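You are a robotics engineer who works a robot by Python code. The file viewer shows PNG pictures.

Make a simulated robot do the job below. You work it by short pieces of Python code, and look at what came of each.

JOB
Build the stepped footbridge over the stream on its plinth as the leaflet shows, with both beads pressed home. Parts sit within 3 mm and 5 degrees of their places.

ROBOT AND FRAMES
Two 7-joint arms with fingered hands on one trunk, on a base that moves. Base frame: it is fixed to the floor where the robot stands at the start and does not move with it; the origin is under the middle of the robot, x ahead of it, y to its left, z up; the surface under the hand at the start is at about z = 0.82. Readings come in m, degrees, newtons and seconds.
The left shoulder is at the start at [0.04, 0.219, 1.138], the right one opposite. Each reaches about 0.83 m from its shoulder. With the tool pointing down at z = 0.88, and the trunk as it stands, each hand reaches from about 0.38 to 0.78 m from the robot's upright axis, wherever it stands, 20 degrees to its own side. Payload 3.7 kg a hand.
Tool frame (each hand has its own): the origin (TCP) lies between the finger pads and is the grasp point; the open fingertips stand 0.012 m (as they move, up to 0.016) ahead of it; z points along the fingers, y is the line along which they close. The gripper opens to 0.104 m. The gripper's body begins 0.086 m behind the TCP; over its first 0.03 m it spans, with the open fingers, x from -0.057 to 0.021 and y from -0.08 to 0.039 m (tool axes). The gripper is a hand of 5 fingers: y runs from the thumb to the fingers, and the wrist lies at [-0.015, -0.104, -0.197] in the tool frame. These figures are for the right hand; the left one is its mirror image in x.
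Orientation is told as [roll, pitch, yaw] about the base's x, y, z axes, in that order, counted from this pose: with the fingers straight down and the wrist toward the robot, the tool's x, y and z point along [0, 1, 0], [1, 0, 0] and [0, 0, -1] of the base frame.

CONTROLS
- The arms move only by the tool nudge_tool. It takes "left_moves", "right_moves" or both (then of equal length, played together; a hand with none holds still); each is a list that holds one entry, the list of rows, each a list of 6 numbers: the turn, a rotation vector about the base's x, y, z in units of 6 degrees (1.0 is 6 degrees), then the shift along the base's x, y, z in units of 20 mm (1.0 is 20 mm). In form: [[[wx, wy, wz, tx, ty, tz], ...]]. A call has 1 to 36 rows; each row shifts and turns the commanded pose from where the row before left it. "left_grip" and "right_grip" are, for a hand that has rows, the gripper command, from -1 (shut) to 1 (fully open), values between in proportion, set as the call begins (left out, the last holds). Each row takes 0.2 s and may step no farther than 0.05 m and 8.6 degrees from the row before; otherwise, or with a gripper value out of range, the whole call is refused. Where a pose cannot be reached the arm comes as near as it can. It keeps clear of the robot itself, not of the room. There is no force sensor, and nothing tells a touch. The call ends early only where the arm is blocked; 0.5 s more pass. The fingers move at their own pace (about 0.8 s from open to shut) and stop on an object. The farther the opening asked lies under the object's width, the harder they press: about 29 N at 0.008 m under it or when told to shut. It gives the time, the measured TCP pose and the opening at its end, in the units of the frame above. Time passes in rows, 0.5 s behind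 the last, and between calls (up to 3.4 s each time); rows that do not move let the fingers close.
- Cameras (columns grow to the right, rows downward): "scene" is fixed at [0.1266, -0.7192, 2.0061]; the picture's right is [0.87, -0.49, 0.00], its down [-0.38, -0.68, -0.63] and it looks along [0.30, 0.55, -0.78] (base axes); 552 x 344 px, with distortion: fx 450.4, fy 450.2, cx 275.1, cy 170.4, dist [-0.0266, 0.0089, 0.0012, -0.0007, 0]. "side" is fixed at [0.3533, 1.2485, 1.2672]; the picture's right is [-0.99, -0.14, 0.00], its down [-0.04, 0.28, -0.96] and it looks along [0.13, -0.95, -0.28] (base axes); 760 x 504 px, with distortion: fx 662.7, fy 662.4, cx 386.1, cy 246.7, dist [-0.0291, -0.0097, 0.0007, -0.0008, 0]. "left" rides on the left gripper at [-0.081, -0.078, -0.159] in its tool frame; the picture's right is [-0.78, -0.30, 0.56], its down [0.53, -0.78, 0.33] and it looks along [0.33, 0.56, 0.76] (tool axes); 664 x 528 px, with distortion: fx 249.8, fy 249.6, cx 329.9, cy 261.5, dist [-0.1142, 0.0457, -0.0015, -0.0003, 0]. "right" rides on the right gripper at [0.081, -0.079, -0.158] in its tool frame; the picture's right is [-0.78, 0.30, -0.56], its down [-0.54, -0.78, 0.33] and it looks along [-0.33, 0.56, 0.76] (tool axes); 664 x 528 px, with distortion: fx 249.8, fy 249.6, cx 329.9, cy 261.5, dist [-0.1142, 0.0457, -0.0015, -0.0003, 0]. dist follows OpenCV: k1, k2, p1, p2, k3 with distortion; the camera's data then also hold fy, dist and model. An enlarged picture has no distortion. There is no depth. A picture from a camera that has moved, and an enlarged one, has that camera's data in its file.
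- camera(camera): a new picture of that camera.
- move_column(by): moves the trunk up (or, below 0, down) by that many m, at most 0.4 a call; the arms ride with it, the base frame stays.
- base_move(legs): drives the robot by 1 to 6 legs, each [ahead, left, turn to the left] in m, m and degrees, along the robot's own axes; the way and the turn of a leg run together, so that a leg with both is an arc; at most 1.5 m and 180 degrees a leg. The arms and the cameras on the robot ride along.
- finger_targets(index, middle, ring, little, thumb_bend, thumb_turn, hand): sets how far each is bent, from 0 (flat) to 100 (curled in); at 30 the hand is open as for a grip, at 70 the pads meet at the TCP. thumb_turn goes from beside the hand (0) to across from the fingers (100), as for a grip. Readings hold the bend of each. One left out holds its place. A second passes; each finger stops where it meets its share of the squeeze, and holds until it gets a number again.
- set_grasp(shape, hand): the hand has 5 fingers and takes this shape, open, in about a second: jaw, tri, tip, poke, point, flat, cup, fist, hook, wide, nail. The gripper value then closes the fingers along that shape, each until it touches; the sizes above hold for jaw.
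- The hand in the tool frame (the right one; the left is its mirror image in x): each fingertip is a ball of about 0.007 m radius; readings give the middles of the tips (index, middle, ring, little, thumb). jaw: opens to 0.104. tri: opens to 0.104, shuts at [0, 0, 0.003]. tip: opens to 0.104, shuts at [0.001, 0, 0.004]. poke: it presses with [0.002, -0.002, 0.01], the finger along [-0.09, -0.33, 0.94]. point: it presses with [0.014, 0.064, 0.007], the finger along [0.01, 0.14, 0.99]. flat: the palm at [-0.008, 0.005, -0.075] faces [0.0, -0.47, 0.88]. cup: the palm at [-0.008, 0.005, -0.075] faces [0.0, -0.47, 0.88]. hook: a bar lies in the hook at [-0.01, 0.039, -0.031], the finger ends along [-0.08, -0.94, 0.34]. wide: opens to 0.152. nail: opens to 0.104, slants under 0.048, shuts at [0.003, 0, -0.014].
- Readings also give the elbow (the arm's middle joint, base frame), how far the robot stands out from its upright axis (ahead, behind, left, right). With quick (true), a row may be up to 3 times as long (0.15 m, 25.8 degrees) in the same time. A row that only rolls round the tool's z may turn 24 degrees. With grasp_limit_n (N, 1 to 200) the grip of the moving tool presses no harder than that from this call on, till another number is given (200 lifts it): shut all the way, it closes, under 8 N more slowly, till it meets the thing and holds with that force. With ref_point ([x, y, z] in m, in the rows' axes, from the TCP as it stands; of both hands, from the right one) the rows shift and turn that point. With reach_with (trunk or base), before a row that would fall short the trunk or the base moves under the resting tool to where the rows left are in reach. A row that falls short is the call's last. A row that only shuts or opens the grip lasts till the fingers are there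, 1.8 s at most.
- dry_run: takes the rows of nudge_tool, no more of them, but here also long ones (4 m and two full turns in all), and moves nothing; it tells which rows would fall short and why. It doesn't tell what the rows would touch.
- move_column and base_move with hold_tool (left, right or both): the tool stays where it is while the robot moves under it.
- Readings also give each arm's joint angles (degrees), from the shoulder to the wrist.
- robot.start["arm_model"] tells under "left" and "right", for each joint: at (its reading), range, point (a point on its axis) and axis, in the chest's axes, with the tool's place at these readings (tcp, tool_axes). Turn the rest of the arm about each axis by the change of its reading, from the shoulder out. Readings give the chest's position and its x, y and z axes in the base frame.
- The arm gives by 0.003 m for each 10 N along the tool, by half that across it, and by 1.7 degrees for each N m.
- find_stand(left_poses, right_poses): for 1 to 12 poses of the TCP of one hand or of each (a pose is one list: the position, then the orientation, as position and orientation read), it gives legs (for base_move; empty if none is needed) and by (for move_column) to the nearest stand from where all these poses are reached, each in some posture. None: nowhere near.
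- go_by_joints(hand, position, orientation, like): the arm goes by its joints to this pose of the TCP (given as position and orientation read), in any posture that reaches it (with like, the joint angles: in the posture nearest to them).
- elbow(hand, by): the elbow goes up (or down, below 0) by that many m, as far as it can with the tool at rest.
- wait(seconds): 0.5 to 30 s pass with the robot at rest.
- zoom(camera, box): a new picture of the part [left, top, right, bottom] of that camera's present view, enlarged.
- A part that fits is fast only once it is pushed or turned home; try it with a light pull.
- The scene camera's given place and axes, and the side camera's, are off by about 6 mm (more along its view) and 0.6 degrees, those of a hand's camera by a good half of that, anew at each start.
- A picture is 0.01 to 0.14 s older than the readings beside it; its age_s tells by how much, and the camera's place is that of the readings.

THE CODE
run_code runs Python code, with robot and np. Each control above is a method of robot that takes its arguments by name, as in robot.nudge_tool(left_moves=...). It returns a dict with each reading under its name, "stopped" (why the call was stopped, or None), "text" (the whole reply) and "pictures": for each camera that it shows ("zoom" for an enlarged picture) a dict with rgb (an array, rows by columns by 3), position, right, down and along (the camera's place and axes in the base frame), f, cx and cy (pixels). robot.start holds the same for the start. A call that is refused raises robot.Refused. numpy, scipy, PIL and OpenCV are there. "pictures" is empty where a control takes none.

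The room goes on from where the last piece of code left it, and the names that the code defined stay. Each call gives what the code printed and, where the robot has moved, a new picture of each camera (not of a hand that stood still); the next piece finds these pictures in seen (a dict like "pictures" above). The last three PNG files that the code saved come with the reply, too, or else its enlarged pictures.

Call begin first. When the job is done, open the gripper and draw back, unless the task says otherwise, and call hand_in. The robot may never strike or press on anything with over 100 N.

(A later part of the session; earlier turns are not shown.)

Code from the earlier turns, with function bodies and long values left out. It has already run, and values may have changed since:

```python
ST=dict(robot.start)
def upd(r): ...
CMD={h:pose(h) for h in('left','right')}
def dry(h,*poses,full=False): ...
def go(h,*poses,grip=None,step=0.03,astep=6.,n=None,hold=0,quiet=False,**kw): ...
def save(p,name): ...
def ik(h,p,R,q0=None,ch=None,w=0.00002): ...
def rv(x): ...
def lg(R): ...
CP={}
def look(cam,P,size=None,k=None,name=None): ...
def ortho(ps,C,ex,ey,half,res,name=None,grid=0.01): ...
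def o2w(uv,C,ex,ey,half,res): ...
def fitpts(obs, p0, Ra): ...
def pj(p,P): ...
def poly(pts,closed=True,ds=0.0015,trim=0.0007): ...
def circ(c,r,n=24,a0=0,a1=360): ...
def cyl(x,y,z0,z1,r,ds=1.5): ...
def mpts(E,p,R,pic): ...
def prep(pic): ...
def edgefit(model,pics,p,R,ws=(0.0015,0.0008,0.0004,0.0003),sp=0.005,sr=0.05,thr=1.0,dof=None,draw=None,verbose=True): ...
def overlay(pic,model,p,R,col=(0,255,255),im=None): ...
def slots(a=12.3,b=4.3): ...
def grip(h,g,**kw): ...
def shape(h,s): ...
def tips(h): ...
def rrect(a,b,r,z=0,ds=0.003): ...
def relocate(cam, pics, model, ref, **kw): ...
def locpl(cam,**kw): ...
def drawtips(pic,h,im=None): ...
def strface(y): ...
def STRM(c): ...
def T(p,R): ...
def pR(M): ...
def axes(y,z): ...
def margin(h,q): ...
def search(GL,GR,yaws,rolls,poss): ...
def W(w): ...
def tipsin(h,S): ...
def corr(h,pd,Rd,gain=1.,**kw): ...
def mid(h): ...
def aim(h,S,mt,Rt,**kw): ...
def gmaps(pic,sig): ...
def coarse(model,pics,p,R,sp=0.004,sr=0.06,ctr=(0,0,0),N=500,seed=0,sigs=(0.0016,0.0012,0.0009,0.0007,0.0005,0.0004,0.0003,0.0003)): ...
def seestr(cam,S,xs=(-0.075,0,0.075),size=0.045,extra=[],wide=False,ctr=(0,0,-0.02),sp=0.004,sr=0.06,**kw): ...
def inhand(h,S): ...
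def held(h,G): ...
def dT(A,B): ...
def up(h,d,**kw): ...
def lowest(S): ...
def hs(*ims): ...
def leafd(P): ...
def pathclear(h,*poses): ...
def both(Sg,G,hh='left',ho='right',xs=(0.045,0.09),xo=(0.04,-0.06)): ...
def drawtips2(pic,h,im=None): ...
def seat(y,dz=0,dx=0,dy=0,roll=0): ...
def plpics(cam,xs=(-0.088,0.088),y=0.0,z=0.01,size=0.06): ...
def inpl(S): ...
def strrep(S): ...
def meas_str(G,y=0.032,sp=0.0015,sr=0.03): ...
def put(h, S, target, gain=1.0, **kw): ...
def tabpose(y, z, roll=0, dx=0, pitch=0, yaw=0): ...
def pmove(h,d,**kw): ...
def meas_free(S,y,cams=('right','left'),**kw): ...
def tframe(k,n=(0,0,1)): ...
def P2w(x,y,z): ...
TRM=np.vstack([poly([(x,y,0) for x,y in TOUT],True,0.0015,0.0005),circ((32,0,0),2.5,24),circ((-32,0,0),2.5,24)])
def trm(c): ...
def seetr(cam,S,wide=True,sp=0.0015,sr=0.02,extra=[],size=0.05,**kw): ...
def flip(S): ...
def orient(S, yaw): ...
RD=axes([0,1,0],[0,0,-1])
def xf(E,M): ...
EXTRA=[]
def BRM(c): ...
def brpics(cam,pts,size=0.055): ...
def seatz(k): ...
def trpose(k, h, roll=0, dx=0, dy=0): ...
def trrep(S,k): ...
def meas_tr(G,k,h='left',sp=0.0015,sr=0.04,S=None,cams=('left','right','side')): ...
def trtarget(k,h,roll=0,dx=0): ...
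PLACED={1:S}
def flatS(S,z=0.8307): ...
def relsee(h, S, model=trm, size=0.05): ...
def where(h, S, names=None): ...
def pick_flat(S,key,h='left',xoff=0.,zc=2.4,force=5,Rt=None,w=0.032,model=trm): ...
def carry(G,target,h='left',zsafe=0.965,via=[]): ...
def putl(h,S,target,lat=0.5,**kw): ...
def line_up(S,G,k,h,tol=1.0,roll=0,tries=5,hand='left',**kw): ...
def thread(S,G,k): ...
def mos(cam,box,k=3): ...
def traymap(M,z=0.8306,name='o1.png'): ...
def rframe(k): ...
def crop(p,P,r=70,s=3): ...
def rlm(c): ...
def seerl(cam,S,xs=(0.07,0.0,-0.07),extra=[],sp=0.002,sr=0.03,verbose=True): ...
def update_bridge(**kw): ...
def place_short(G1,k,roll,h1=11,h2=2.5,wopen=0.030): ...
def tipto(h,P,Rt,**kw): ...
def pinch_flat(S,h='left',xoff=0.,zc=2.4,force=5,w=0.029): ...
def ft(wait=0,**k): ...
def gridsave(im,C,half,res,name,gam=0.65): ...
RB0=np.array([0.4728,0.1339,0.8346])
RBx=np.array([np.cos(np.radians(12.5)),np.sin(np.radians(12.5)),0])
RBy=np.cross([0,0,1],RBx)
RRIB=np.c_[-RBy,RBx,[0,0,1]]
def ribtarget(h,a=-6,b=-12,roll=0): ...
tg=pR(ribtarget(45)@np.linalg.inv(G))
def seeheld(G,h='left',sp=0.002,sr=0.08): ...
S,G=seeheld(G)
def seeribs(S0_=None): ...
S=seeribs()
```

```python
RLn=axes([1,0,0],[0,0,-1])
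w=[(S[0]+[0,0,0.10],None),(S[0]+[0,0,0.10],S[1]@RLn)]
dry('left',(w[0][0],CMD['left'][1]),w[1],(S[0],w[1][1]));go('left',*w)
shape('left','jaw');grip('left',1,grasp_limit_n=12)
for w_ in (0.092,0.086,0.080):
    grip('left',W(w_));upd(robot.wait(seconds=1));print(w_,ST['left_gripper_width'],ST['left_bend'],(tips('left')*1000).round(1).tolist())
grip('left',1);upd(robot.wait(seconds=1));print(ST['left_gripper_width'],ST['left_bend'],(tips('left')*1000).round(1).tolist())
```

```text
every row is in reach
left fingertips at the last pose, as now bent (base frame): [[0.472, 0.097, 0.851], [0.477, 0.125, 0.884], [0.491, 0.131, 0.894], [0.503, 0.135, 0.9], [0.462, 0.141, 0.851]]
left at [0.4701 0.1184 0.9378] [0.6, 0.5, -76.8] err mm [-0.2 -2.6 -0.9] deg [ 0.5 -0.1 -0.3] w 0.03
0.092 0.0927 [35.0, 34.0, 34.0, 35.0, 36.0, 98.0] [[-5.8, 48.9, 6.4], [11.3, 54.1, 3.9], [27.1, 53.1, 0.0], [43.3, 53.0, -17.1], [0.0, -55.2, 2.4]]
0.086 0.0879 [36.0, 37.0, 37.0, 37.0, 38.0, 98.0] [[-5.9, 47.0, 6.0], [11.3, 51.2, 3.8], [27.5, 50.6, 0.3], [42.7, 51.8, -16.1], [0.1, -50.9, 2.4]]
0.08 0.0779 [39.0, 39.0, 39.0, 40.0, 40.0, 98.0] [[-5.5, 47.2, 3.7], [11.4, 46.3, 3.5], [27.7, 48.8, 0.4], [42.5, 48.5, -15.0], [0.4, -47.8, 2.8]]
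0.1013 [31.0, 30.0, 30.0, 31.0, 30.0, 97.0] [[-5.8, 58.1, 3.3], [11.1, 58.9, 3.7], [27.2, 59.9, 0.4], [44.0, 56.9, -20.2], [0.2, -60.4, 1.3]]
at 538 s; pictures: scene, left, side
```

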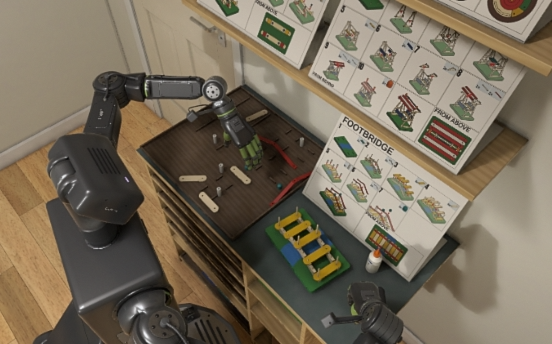

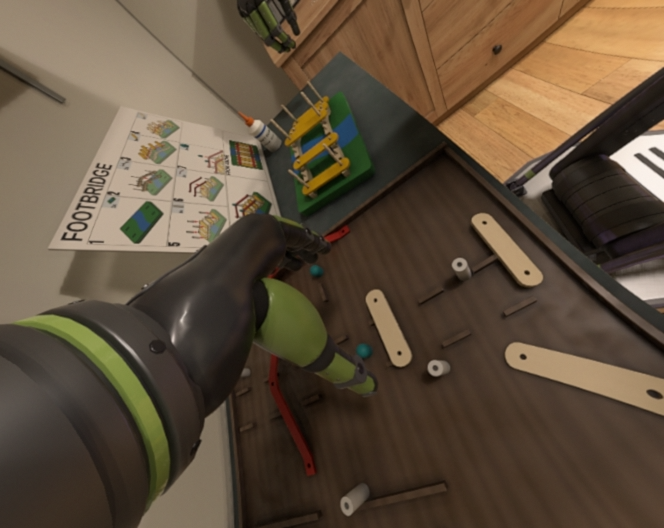

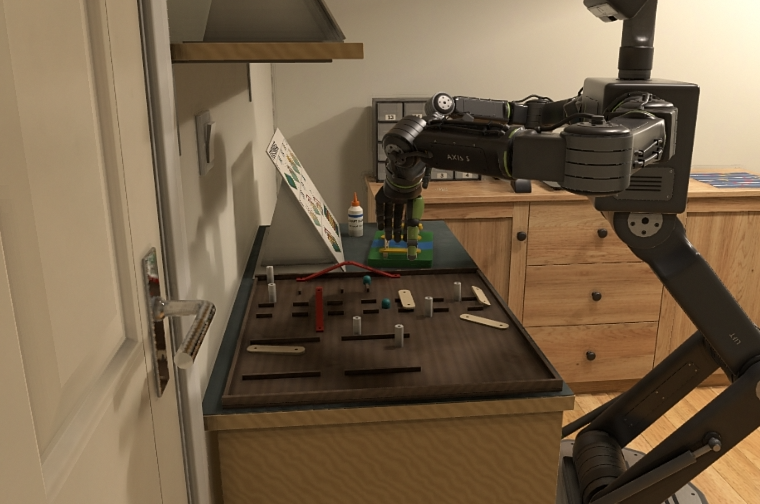

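```python
_x=np.array([2.6,102,1.4]);_x/=np.linalg.norm(_x);_z=np.array([0,0,-1.]);_z-=_x*(_x@_z);_z/=np.linalg.norm(_z)
GL=T(np.array([1.4,0,3.3-2.0])/1000,np.c_[_x,np.cross(_z,_x),_z])   # tread in the tool frame
def overL(S,dz,gain=1,**kw):
    p,R=pR(T(*S)@np.linalg.inv(GL));return corr('left',p+[0,0,dz/1000],R,gain,quiet=True,**kw)
CP.pop('left',None);overL(S,40)
where('left',S);overL(S,14,step=0.01)
where('left',S);print(tipsin('left',S).tolist());overL(S,5,step=0.005)
where('left',S);print(tipsin('left',S).tolist());overL(S,0,step=0.004)
where('left',S);print(tipsin('left',S).tolist())
def view2(S,size=0.07):
    a=look('left',S[0],size);b=look('side',S[0],k=6.5);save(hs(drawtips(a,'left',overlay(a,trm,*S))[:504],overlay(b,trm,*S)),'o1.png')
view2(S)
```

```text
[[60.1, -9.1, 13.6], [61.5, 7.7, 13.1], [62.9, 23.8, 16.4], [60.1, 40.8, 36.9], [-58.1, 0.5, 13.7]]
[[58.7, -7.7, 4.0], [59.9, 9.2, 3.5], [61.2, 25.3, 6.8], [58.2, 42.2, 27.3], [-59.6, 0.9, 4.1]]
[[56.7, -8.9, 0.6], [58.0, 8.0, 0.4], [59.4, 24.0, 3.8], [56.6, 40.8, 24.5], [-61.6, 0.6, 1.1]]
at 542 s; pictures: scene, left, side, o1.png
```

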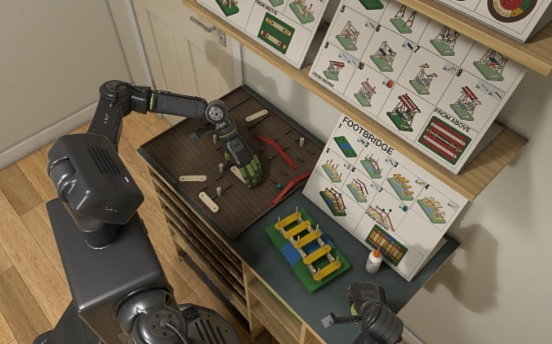

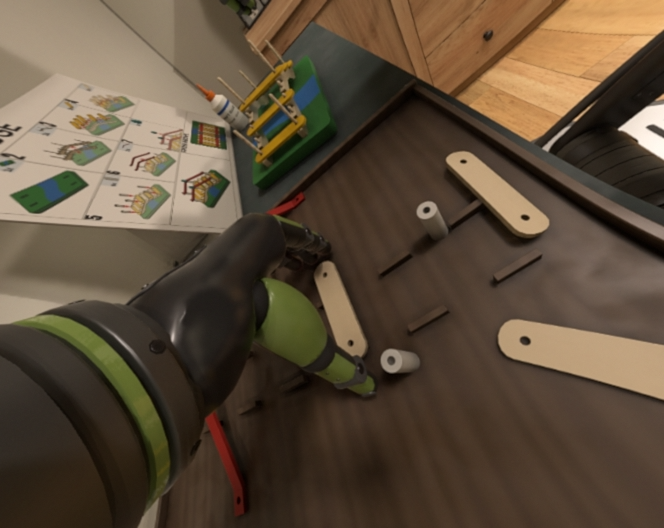

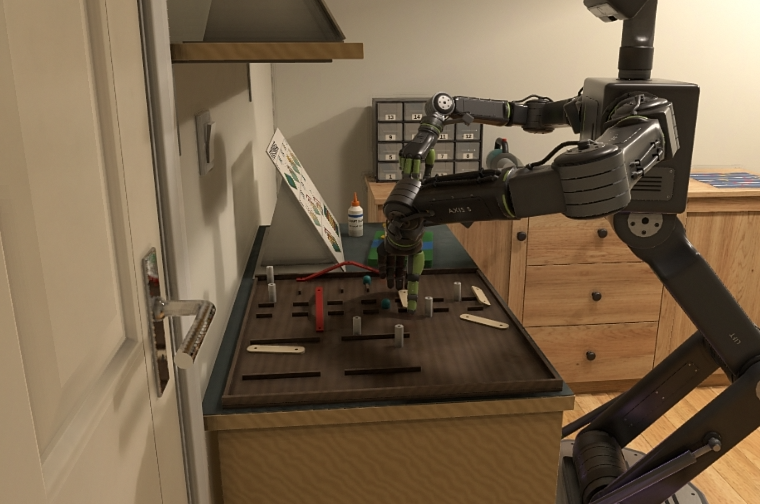

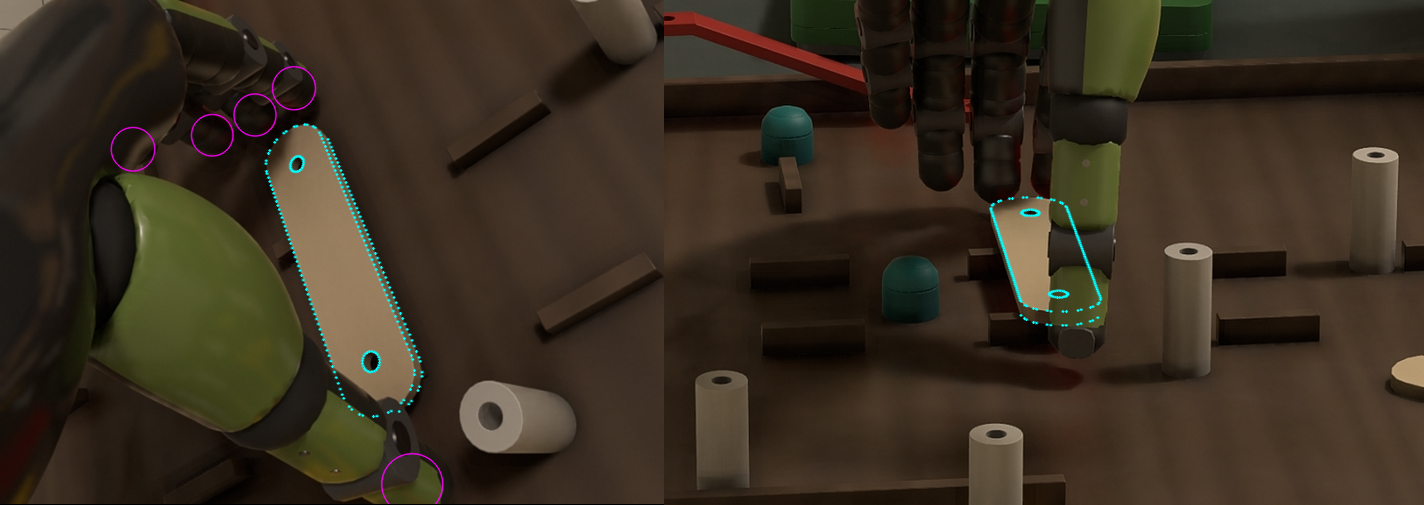

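```python
overL(S,-0.3,gain=0.9);where('left',S);tp=tipsin('left',S);print(tp.tolist())
if abs(tp[[0,1,4],2].mean()+1.4)>0.9:
    overL(S,-0.3,gain=0.6);where('left',S);tp=tipsin('left',S);print(tp.tolist())
G0=inhand('left',S)
grip('left',W(0.080),grasp_limit_n=6);upd(robot.wait(seconds=1.5));print(ST['left_gripper_width'],ST['left_bend'])
S1,G=seeheld(G0);print(tipsin('left',S1).tolist())
```

```text
[[58.4, -9.0, -2.2], [59.7, 7.9, -2.6], [61.0, 24.0, 0.8], [58.2, 40.8, 21.4], [-59.9, 0.2, -1.9]]
0.0857 [38.0, 37.0, 42.0, 42.0, 37.0, 98.0]
edgefit inl 300/422 med 0.062 mm d [-0.06  0.04  0.13] [-0.08  0.24 -0.04]
vs ribs (array([1.1, 1.1, 0.2]), array([0.1, 0. , 0.6]))
[[46.7, -8.9, -3.1], [49.3, 8.8, -2.7], [43.3, 24.7, 1.4], [46.2, 39.8, 14.7], [-49.6, -1.4, -3.6]]
at 545 s; pictures: scene, left, side, o1.png
```

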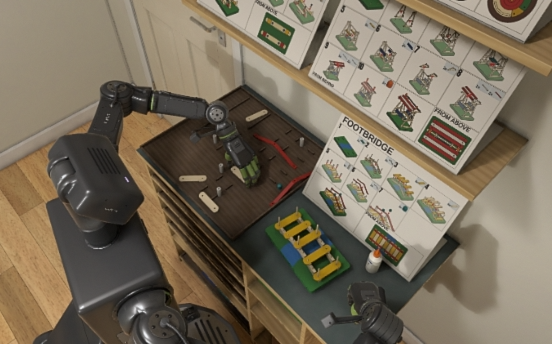

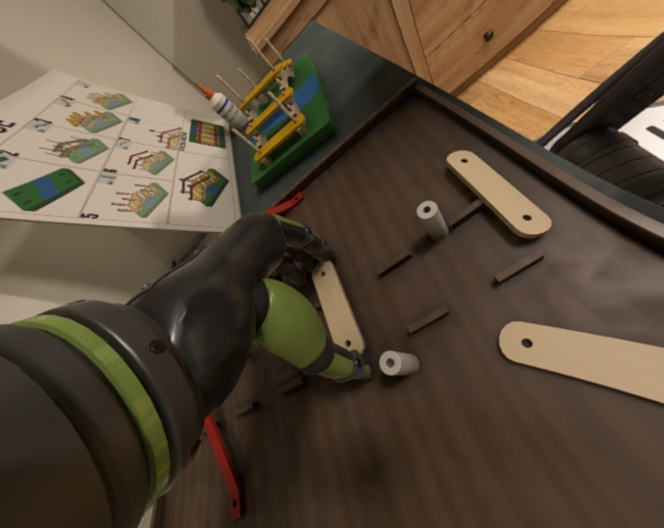

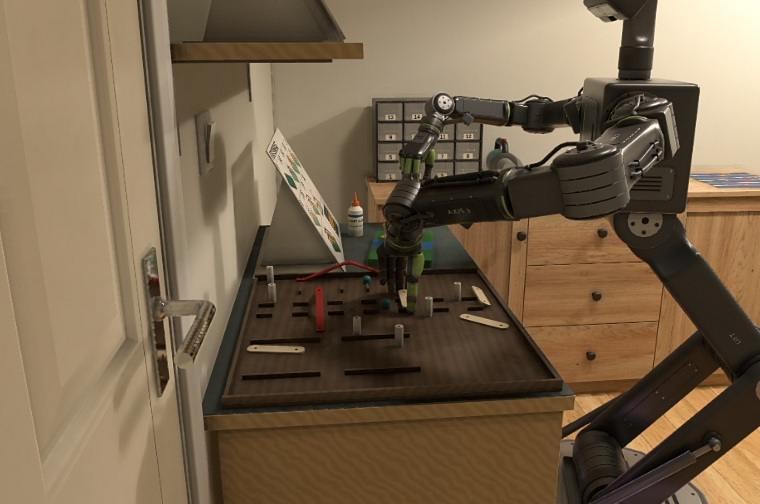

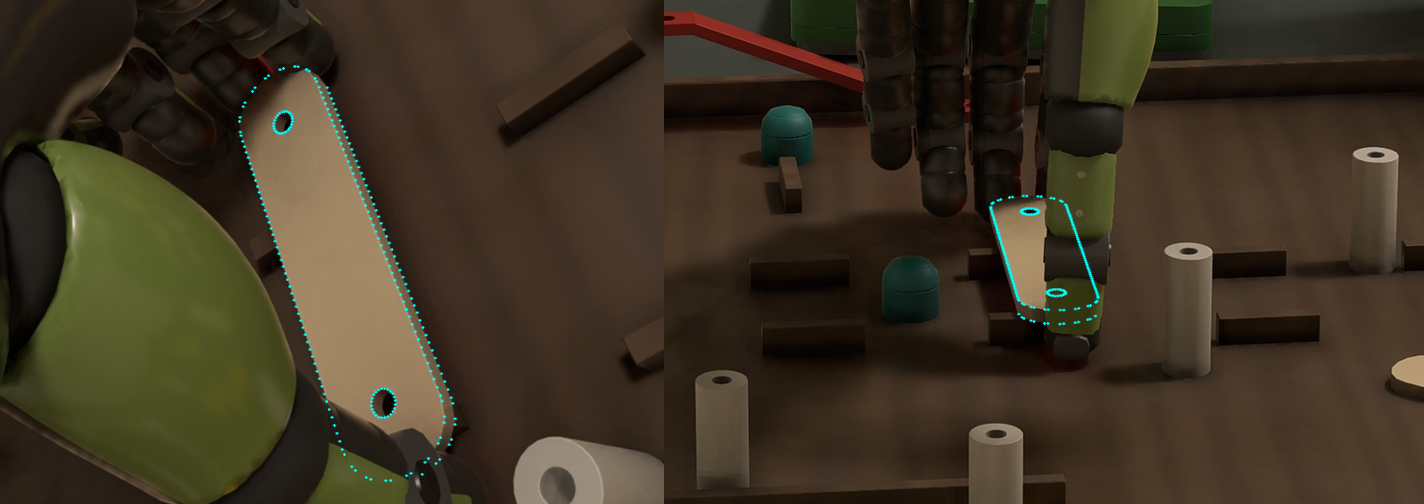

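```python
ft(ring=24,little=24,wait=4)
S1,G=seeheld(G);print(tipsin('left',S1).tolist())
up('left',0.010,step=0.005,quiet=True);upd(robot.wait(seconds=2))
S1,G1=seeheld(G);print(tipsin('left',S1).tolist(),dT(G,G1))
```

```text
[38.0, 37.0, 34.0, 41.0, 37.0, 98.0] [[-6.3, 47.8, 4.0], [11.5, 50.0, 3.8], [27.6, 55.2, -1.6], [41.2, 46.7, -14.0], [-0.6, -48.7, 3.2]] 0.0829
edgefit inl 295/422 med 0.056 mm d [-0.1   0.1   0.17] [-0.08  0.32 -0.02]
vs ribs (array([1.1, 1.1, 0.1]), array([ 0.1, -0. ,  0.6]))
[[46.7, -8.9, -3.1], [49.3, 8.8, -2.7], [54.7, 24.8, 2.9], [46.3, 38.4, 15.3], [-49.6, -1.4, -3.6]]
edgefit inl 295/422 med 0.055 mm d [-0.11  0.05  0.18] [-0.12  0.57 -0.02]
vs ribs (array([2.1, 0.8, 9.7]), array([ 0.7, -0.1,  0.5]))
[[46.8, -8.9, -3.0], [49.3, 8.8, -2.9], [54.7, 24.9, 2.6], [46.3, 38.6, 14.8], [-49.6, -1.5, -3.4]] (array([-0., -0., -0.]), array([ 0.6, -0.1, -0. ]))
at 553 s; pictures: scene, left, side, o1.png
```

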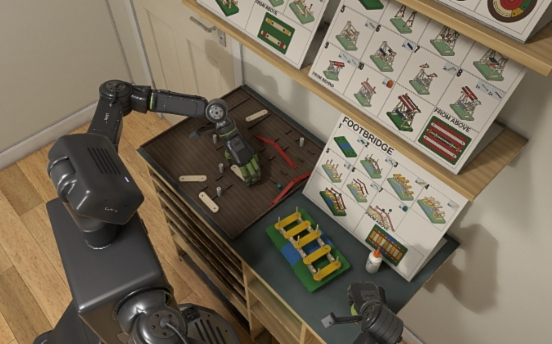

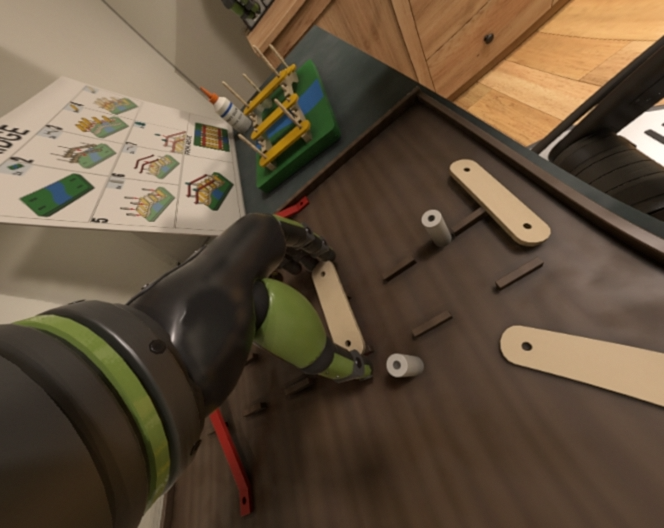

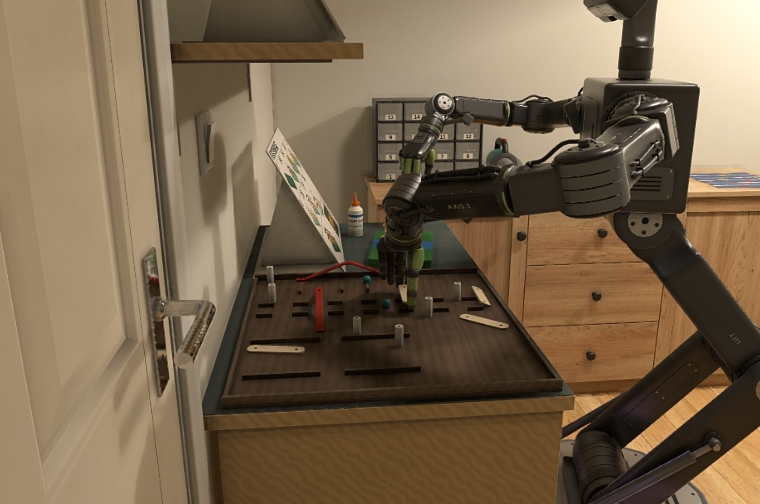

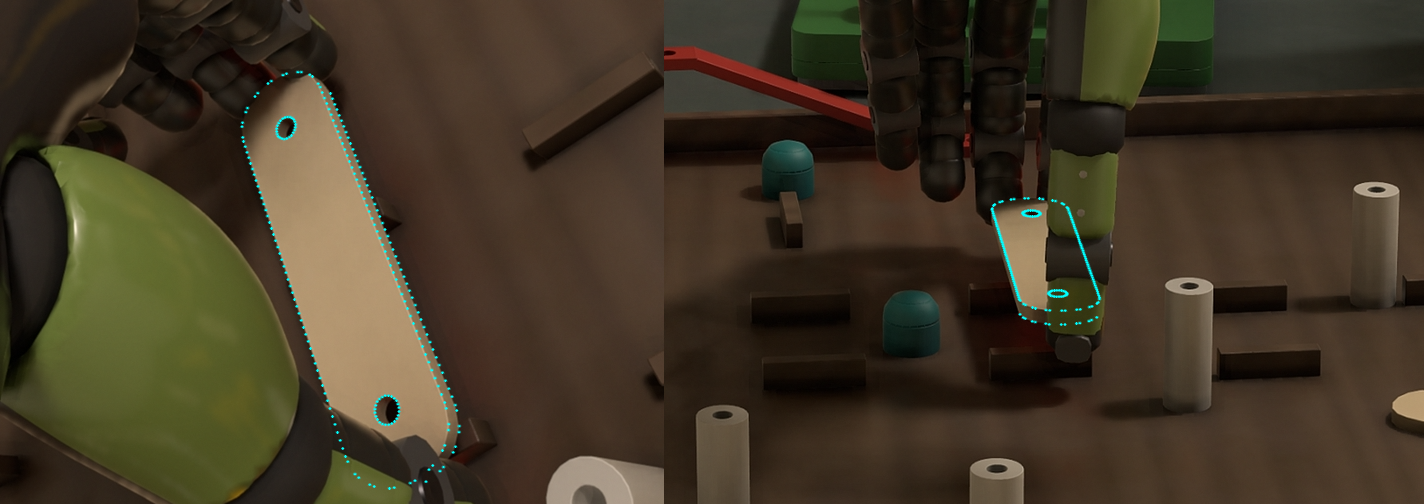

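```python
ft(ring=22,wait=3)
Z180=T([0,0,0],rv([0,0,np.pi]))
G=G1@Z180
up('left',0.05,step=0.015,quiet=True)
carry(G,trtarget(4,65),zsafe=0.98);update_bridge()
S,G,o,ps=meas_tr(G,4)
putl('left',S,trtarget(4,25),lat=1,step=0.008,astep=2,quiet=True)
S,G,o,ps=meas_tr(G,4)
```

```text
[38.0, 37.0, 30.0, 41.0, 37.0, 98.0] [[-6.3, 47.8, 4.0], [11.5, 50.0, 3.8], [27.8, 60.3, -1.6], [41.2, 46.7, -14.0], [-0.6, -48.7, 3.2]] 0.083
left clear shelf 0.126 leaflet 0.148 lowest z 0.886
left at [ 0.5139 -0.1918  0.9478] [0.0, -0.6, 2.7] err mm [-1.4 -0.8 -0.1] deg [ 0.1  0.1 -0.3] w 0.0829
plinth vs map (array([ 0.,  0., -0.]), array([ 0. , -0. , -0.1]))
tabs [-87.89 -31.44  -9.4 ] [ 88.11 -32.    -9.4 ] rot [ 0.   -0.   -0.18]
tabs [-88.15  32.48  -9.4 ] [87.85 32.25 -9.4 ] rot [-0.    0.   -0.07]
edgefit inl 398/704 med 0.090 mm d [0.18 0.07 0.  ] [ 0.07 -0.06 -0.  ]
holes vs pegs N [ 0.28 -0.2  64.61] F [ 0.81 -0.24 64.43] tilt [ 0.3 -0.2 -0.4]
edgefit inl 409/704 med 0.096 mm d [-0.03 -0.04  0.07] [ 0.02 -0.05 -0.09]
holes vs pegs N [ 0.36 -1.43 24.93] F [ 0.22 -1.47 24.49] tilt [ 0.6 -0.4  0.2]
at 565 s; pictures: scene, left, side, o1.png
```

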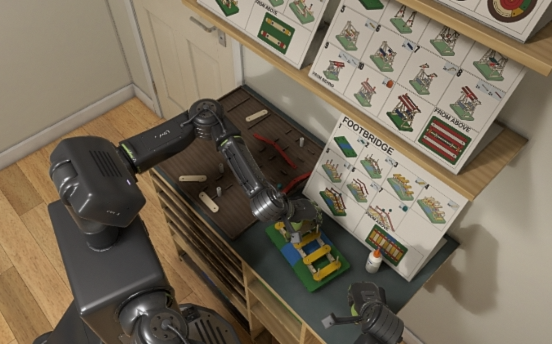

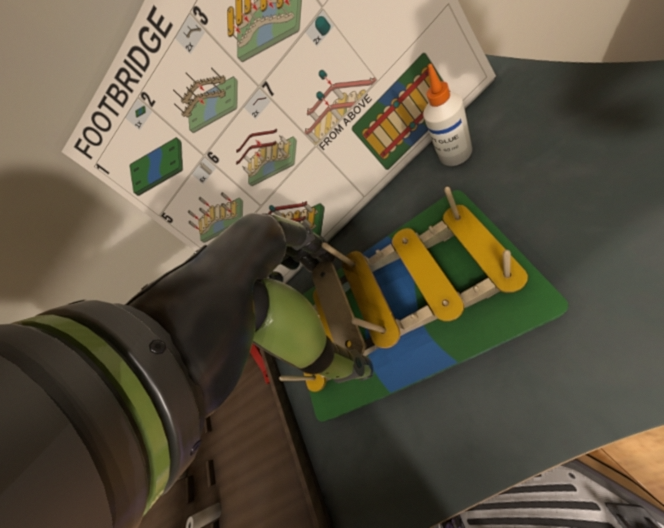

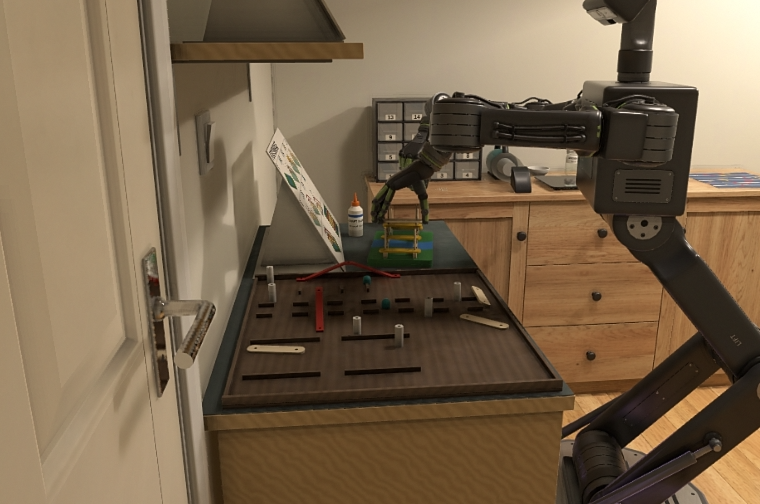

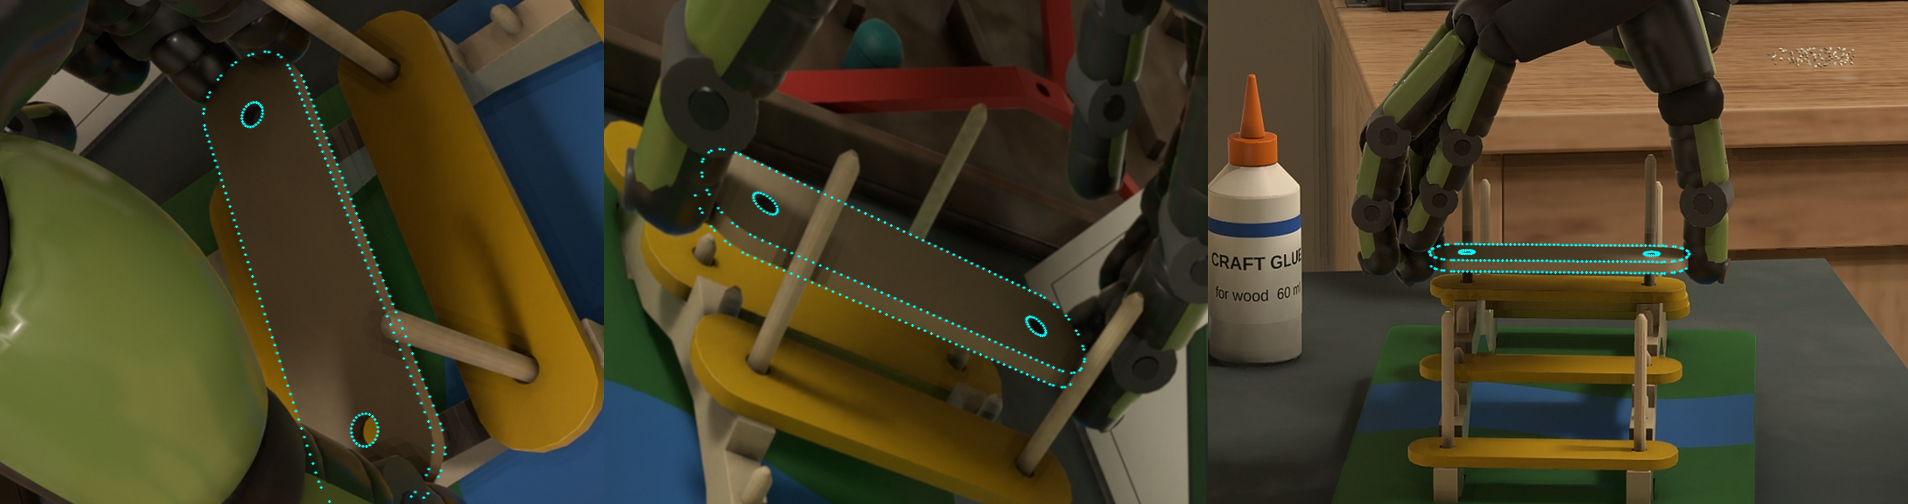

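```python
S,G,o,ok=line_up(S,G,4,14,tol=0.9)
if ok: S,G,o,ok=line_up(S,G,4,9.5,tol=1.0)
print(ok)
```

```text
edgefit inl 437/704 med 0.084 mm d [-0.01 -0.01  0.04] [ 0.09 -0.06 -0.13]
holes vs pegs N [-1.36  0.63 13.46] F [-1.31  0.59 13.72] tilt [-0.6  0.2  0. ]
edgefit inl 502/702 med 0.083 mm d [-0.06 -0.    0.02] [ 0.17 -0.03 -0.11]
holes vs pegs N [ 0.12  0.36 14.05] F [ 0.16  0.32 14.13] tilt [0.  0.1 0. ]
edgefit inl 404/704 med 0.089 mm d [ 0.05  0.04 -0.01] [-0.03 -0.14 -0.21]
holes vs pegs N [-0.23 -1.06 10.26] F [-0.06 -1.1  10.22] tilt [-0.7 -0.  -0.1]
edgefit inl 399/704 med 0.091 mm d [ 0.03  0.05 -0.03] [ 0.15 -0.12 -0.15]
holes vs pegs N [-0.45 -0.5   8.58] F [-0.91 -0.54  8.59] tilt [-0.4  0.   0.5]
edgefit inl 412/704 med 0.086 mm d [0.03 0.12 0.01] [-0.34 -0.02 -0.08]
holes vs pegs N [ 0.17 -0.14  9.62] F [ 0.26 -0.18  9.42] tilt [ 0.3 -0.2 -0. ]
True
at 569 s; pictures: scene, left, side, o1.png
```

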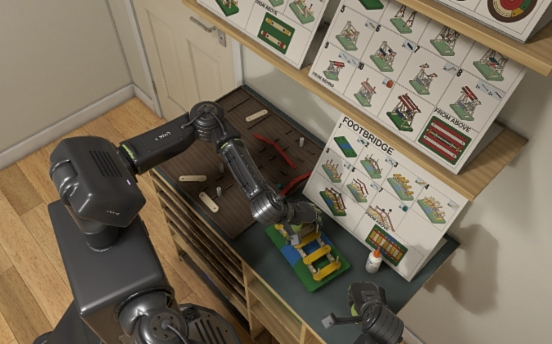

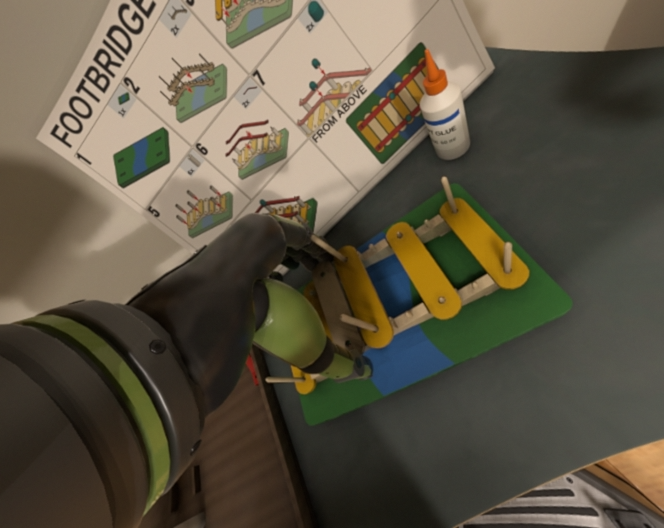

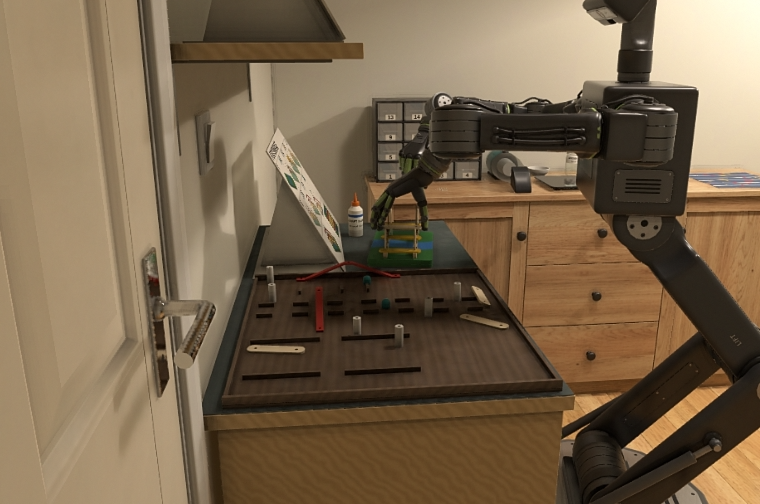

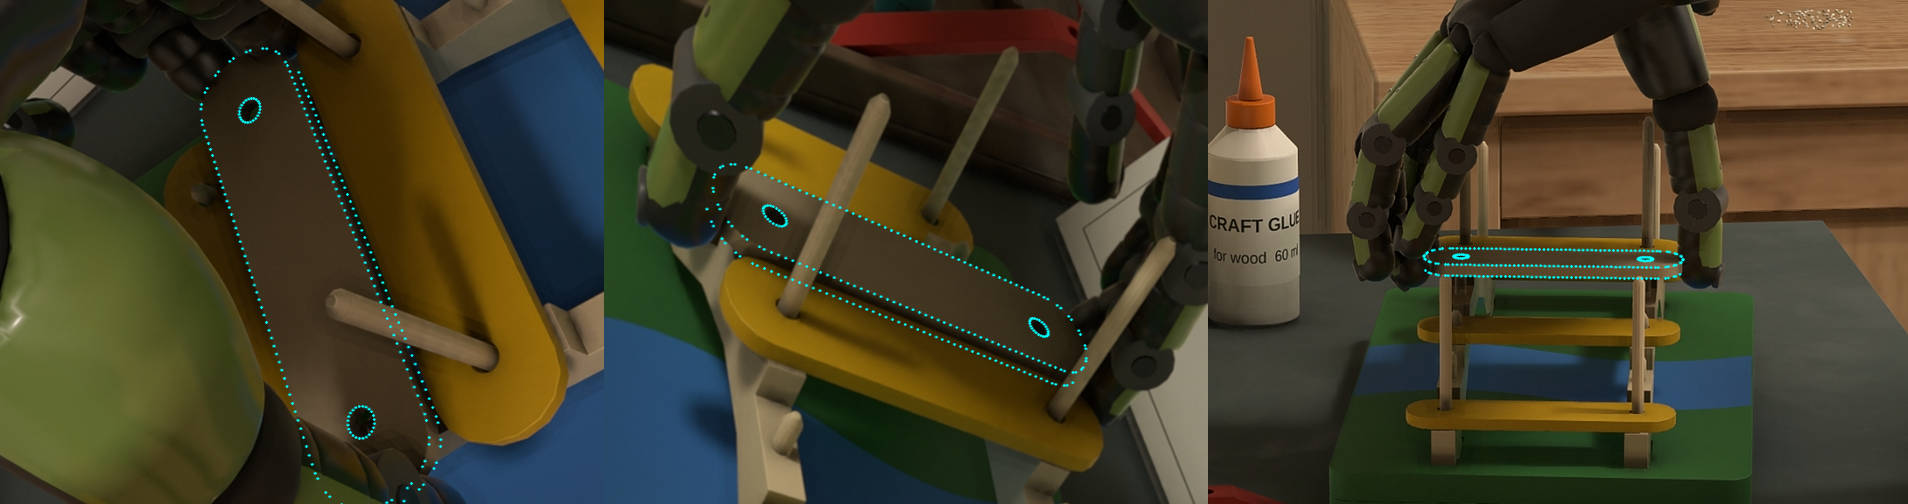

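```python
def finishL(S,G,k):
    putl('left',S,trtarget(k,3),step=0.003,astep=2,quiet=True)
    S,G2,o,ps=meas_tr(G,k);print(dT(G,G2))
    if o[:,2].max()<5.2 and np.hypot(o[:,0],o[:,1]).max()<1.6:
        grip('left',1);upd(robot.wait(seconds=0.5));print(ST['left_shape'],ST['left_bend'])
        S,_,o,ps=meas_tr(None,k,S=pR(trtarget(k,0)))
        return S,None,np.abs(o[:,2]).max()<0.9
    return S,G2,False
S,G2,ok=finishL(S,G,4);print(ok)
```

```text
edgefit inl 313/704 med 0.101 mm d [-0.15 -0.08  0.17] [-0.76 -0.13 -0.08]
holes vs pegs N [-0.54  0.26  4.3 ] F [-0.67  0.22  4.61] tilt [2.4 0.3 0.1]
(array([0.4, 0. , 0.7]), array([ 2.4, -0.3,  0.1]))
jaw [31.0, 30.0, 30.0, 30.0, 33.0, 97.0]
edgefit inl 253/704 med 0.118 mm d [0.18 0.07 0.07] [ 0.42  0.05 -0.15]
holes vs pegs N [-2.59  1.03 -1.26] F [-1.89  0.99 -1.13] tilt [-0.3  0.1 -0.6]
False
at 574 s; pictures: scene, left, side, o1.png
```

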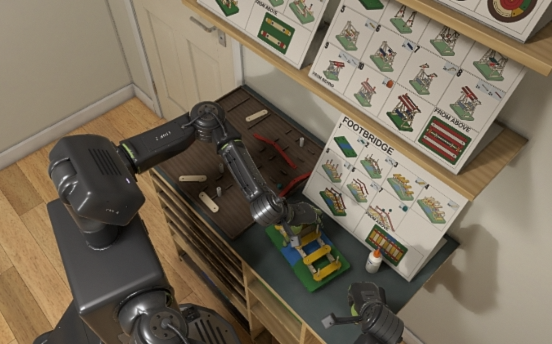

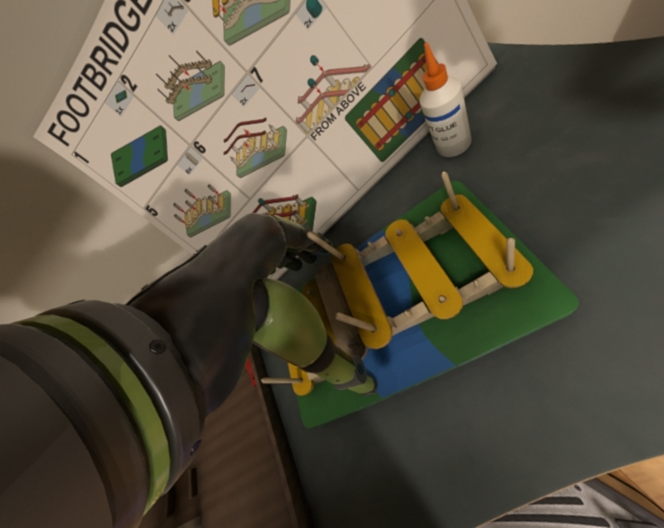

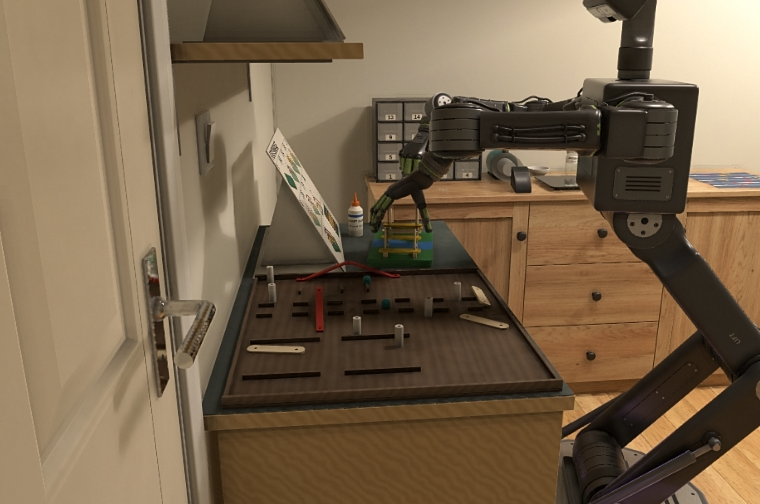

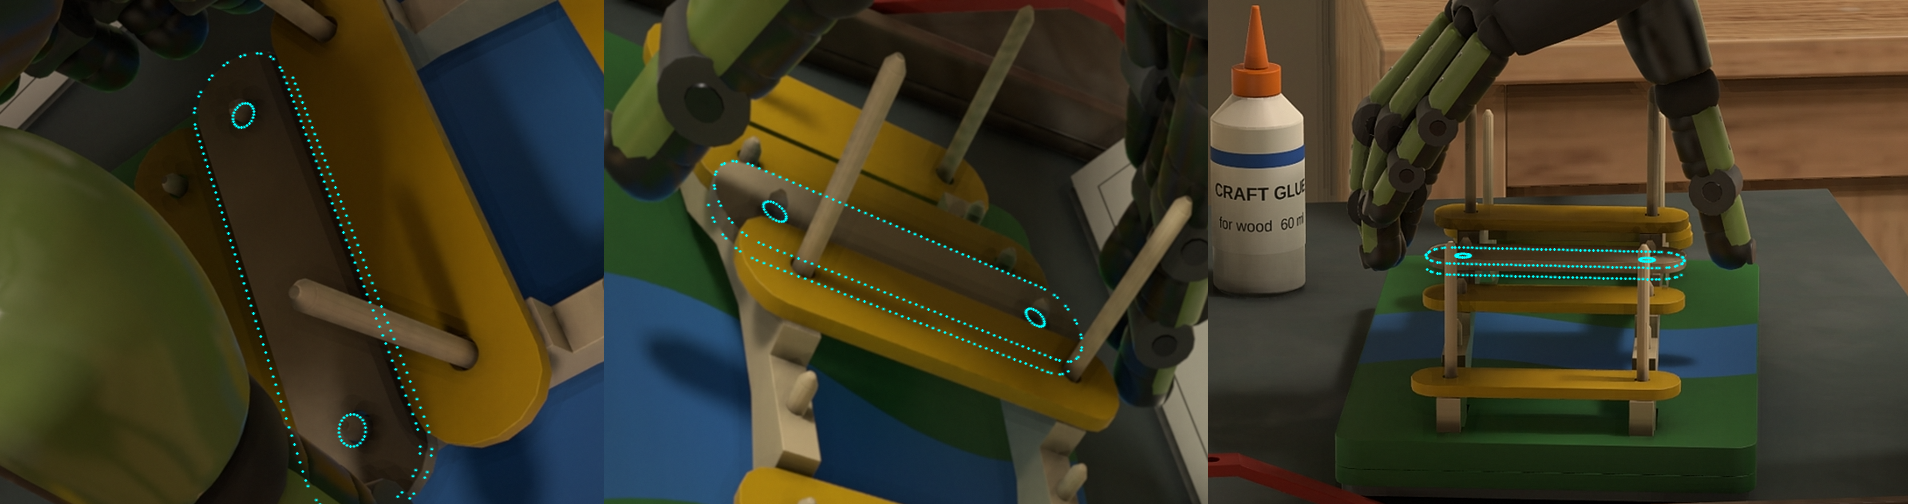

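```python
up('left',0.075,step=0.012,quiet=True)
S5,_,o,ps=meas_tr(None,5,S=pR(trtarget(5,0)),sp=0.0007,sr=0.02)
S,_,o,ps=meas_tr(None,4,S=pR(trtarget(4,0)),sp=0.0007,sr=0.02)
```

```text
edgefit inl 347/656 med 0.132 mm d [ 0.08  0.03 -0.02] [-0.07 -0.09 -0.12]
holes vs pegs N [-0.2   0.12  0.29] F [0.38 0.04 0.1 ] tilt [ 0.7 -0.2 -0.5]
edgefit inl 382/704 med 0.092 mm d [-0.04 -0.14  0.16] [-0.32 -0.02 -0.14]
holes vs pegs N [-0.67  0.38  0.11] F [-0.26  0.34 -0.02] tilt [-0.1 -0.1 -0.3]
at 586 s; pictures: scene, left, side, o1.png
```

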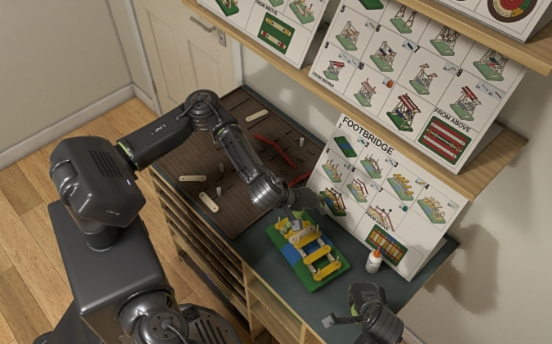

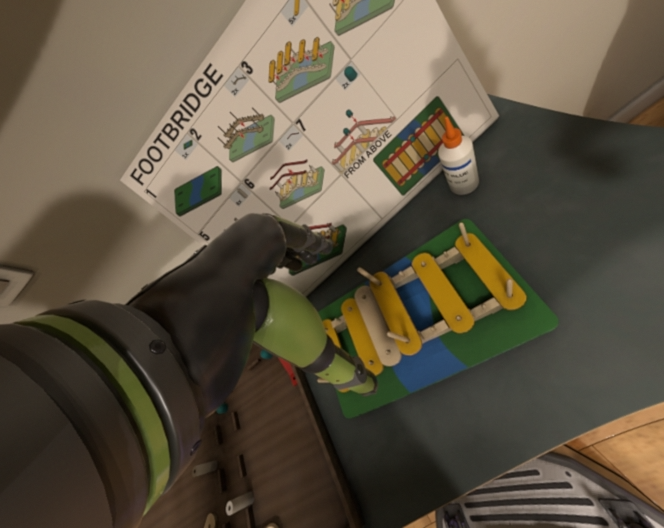

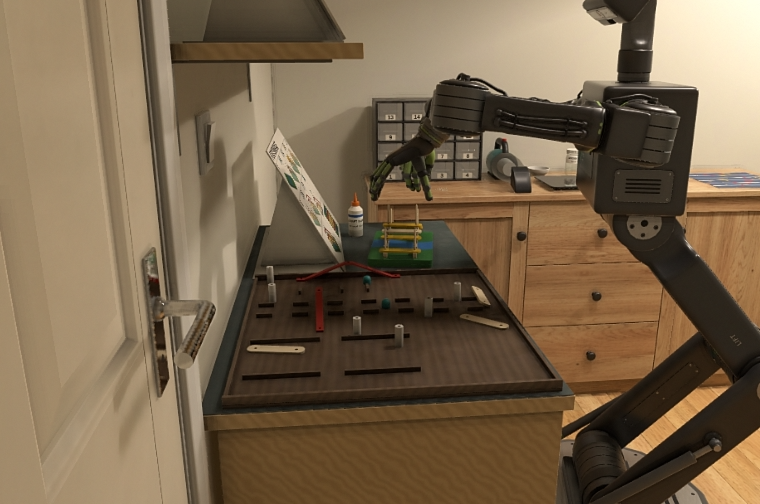

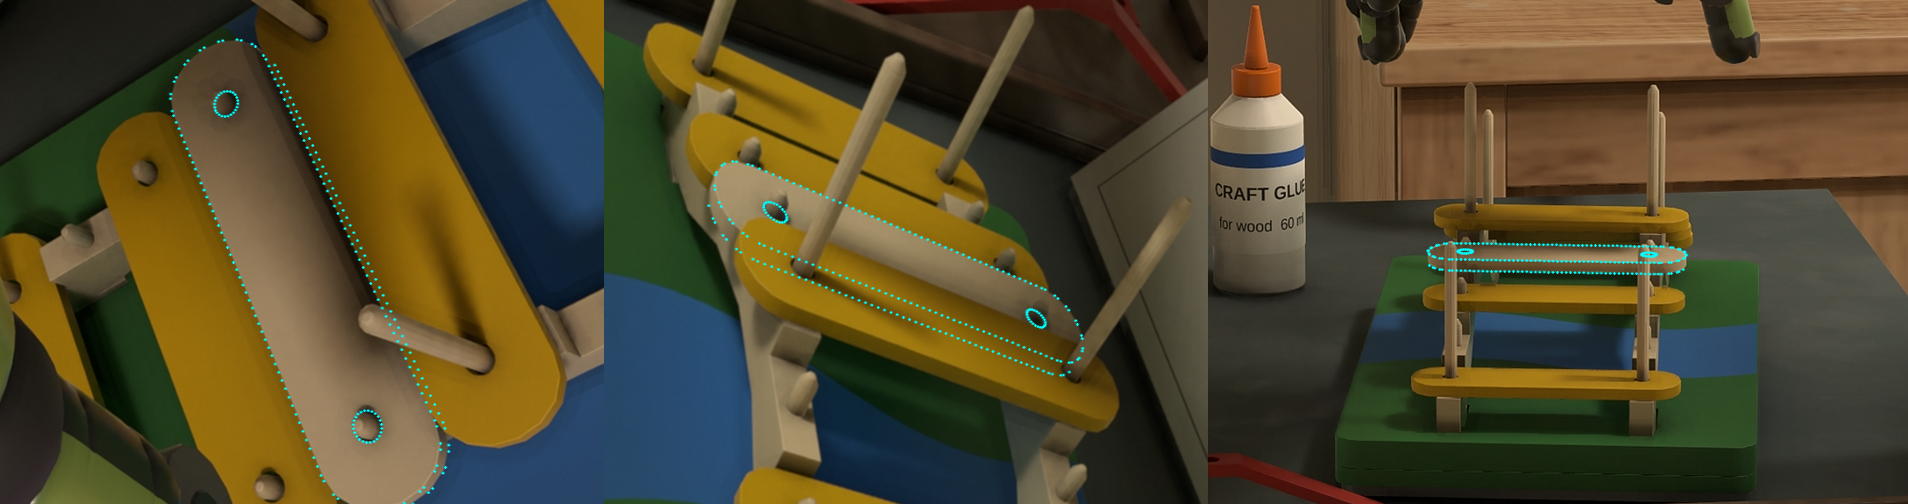

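```python
EXTRA.append((TRM,inpl(S)));PLACED[4]=S
for yw in (62,-118):
    S=orient(flatS(tframe('C2')),yw);Rd=S[1]@RD
    print(yw,ik('left',S[0],Rd))
    dry('left',((0.45,0.05,0.99),rv(0.5*lg(Rd@CMD['left'][1].T))@CMD['left'][1]),(S[0]+[0,0,0.1],Rd),(S[0]+[0,0,-0.012],Rd))
```

```text
62 (array([  83.4,   72.9, -112.7,  141. ,   41.3, -101. ,  135.8]), 9.5)
left hand would fall short: row 6, 7, 8, 9 (row 6: joint 4 at its end (1 is at the shoulder); short by 0.008 m and 1.0 degrees; another posture of the arm reaches the last pose; with reach_with the robot looks for a place from which the rows are in reach)
left fingertips at the last pose, as now bent (base frame): [[0.362, 0.236, 0.815], [0.345, 0.246, 0.814], [0.333, 0.254, 0.818], [0.317, 0.259, 0.838], [0.301, 0.136, 0.816]]
-118 (array([  75. ,   81.7,  -94. ,  105.9,  120.7,  -77.4, -102.4]), 0.0)
every row is in reach
left fingertips at the last pose, as now bent (base frame): [[0.296, 0.14, 0.815], [0.312, 0.13, 0.814], [0.325, 0.123, 0.818], [0.34, 0.118, 0.838], [0.356, 0.24, 0.816]]
at 588 s; pictures: scene, side
```

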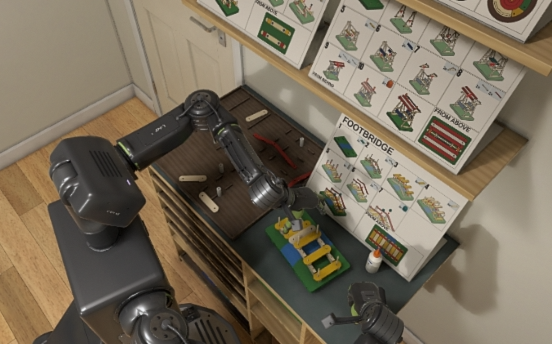

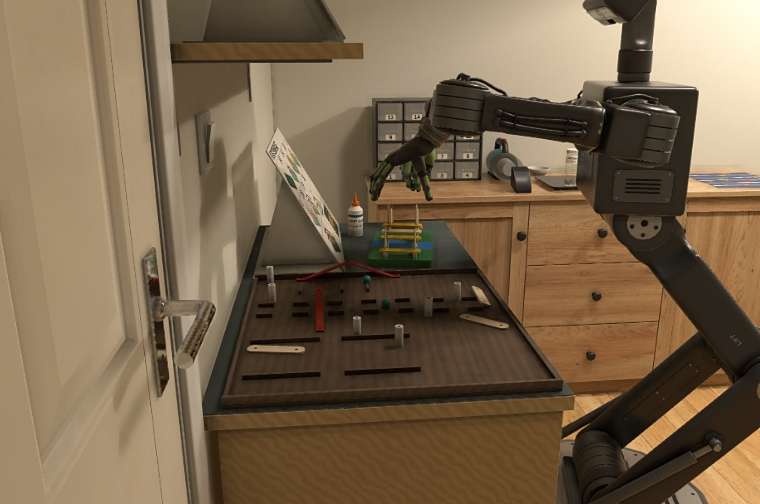

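```python
S=orient(flatS(tframe('C2')),-118);Rd=S[1]@RD
up('left',0.03,quiet=True)
shape('left','nail');grip('left',W(0.029),grasp_limit_n=12)
go('left',((0.45,0.05,0.99),rv(0.5*lg(Rd@CMD['left'][1].T))@CMD['left'][1]),(S[0]+[0,0,0.1],Rd))
G=pick_flat(S,'C2',xoff=3,w=0.029)
```

```text
left at [0.3298 0.1879 0.9303] [0.2, -0.1, -117.5] err mm [-0.1 -1.8 -0.4] deg [-0.2 -0.1  0.1] w 0.029
few holes
few holes
pre [[1.7, 23.5, 7.5], [1.8, -20.5, 7.8]]
few holes
down [[3.2, 22.4, 4.0], [2.9, -21.6, 4.4]]
few holes
down [[3.3, 22.3, 2.7], [3.8, -21.3, 3.5]]
closed 0.0192
few holes
edgefit inl 179/470 med 0.135 mm d [0.18 0.14 0.22] [-0.92 -0.14  0.54]
lifted 0.0182 [[4.4, 18.3, 0.5], [3.6, -15.2, 1.4]] [0.3296 0.1955 0.8463] (array([ 1.1, -1.6,  2.7]), array([0.3, 3.2, 1.5]))
at 610 s; pictures: scene, left, side, o1.png
```

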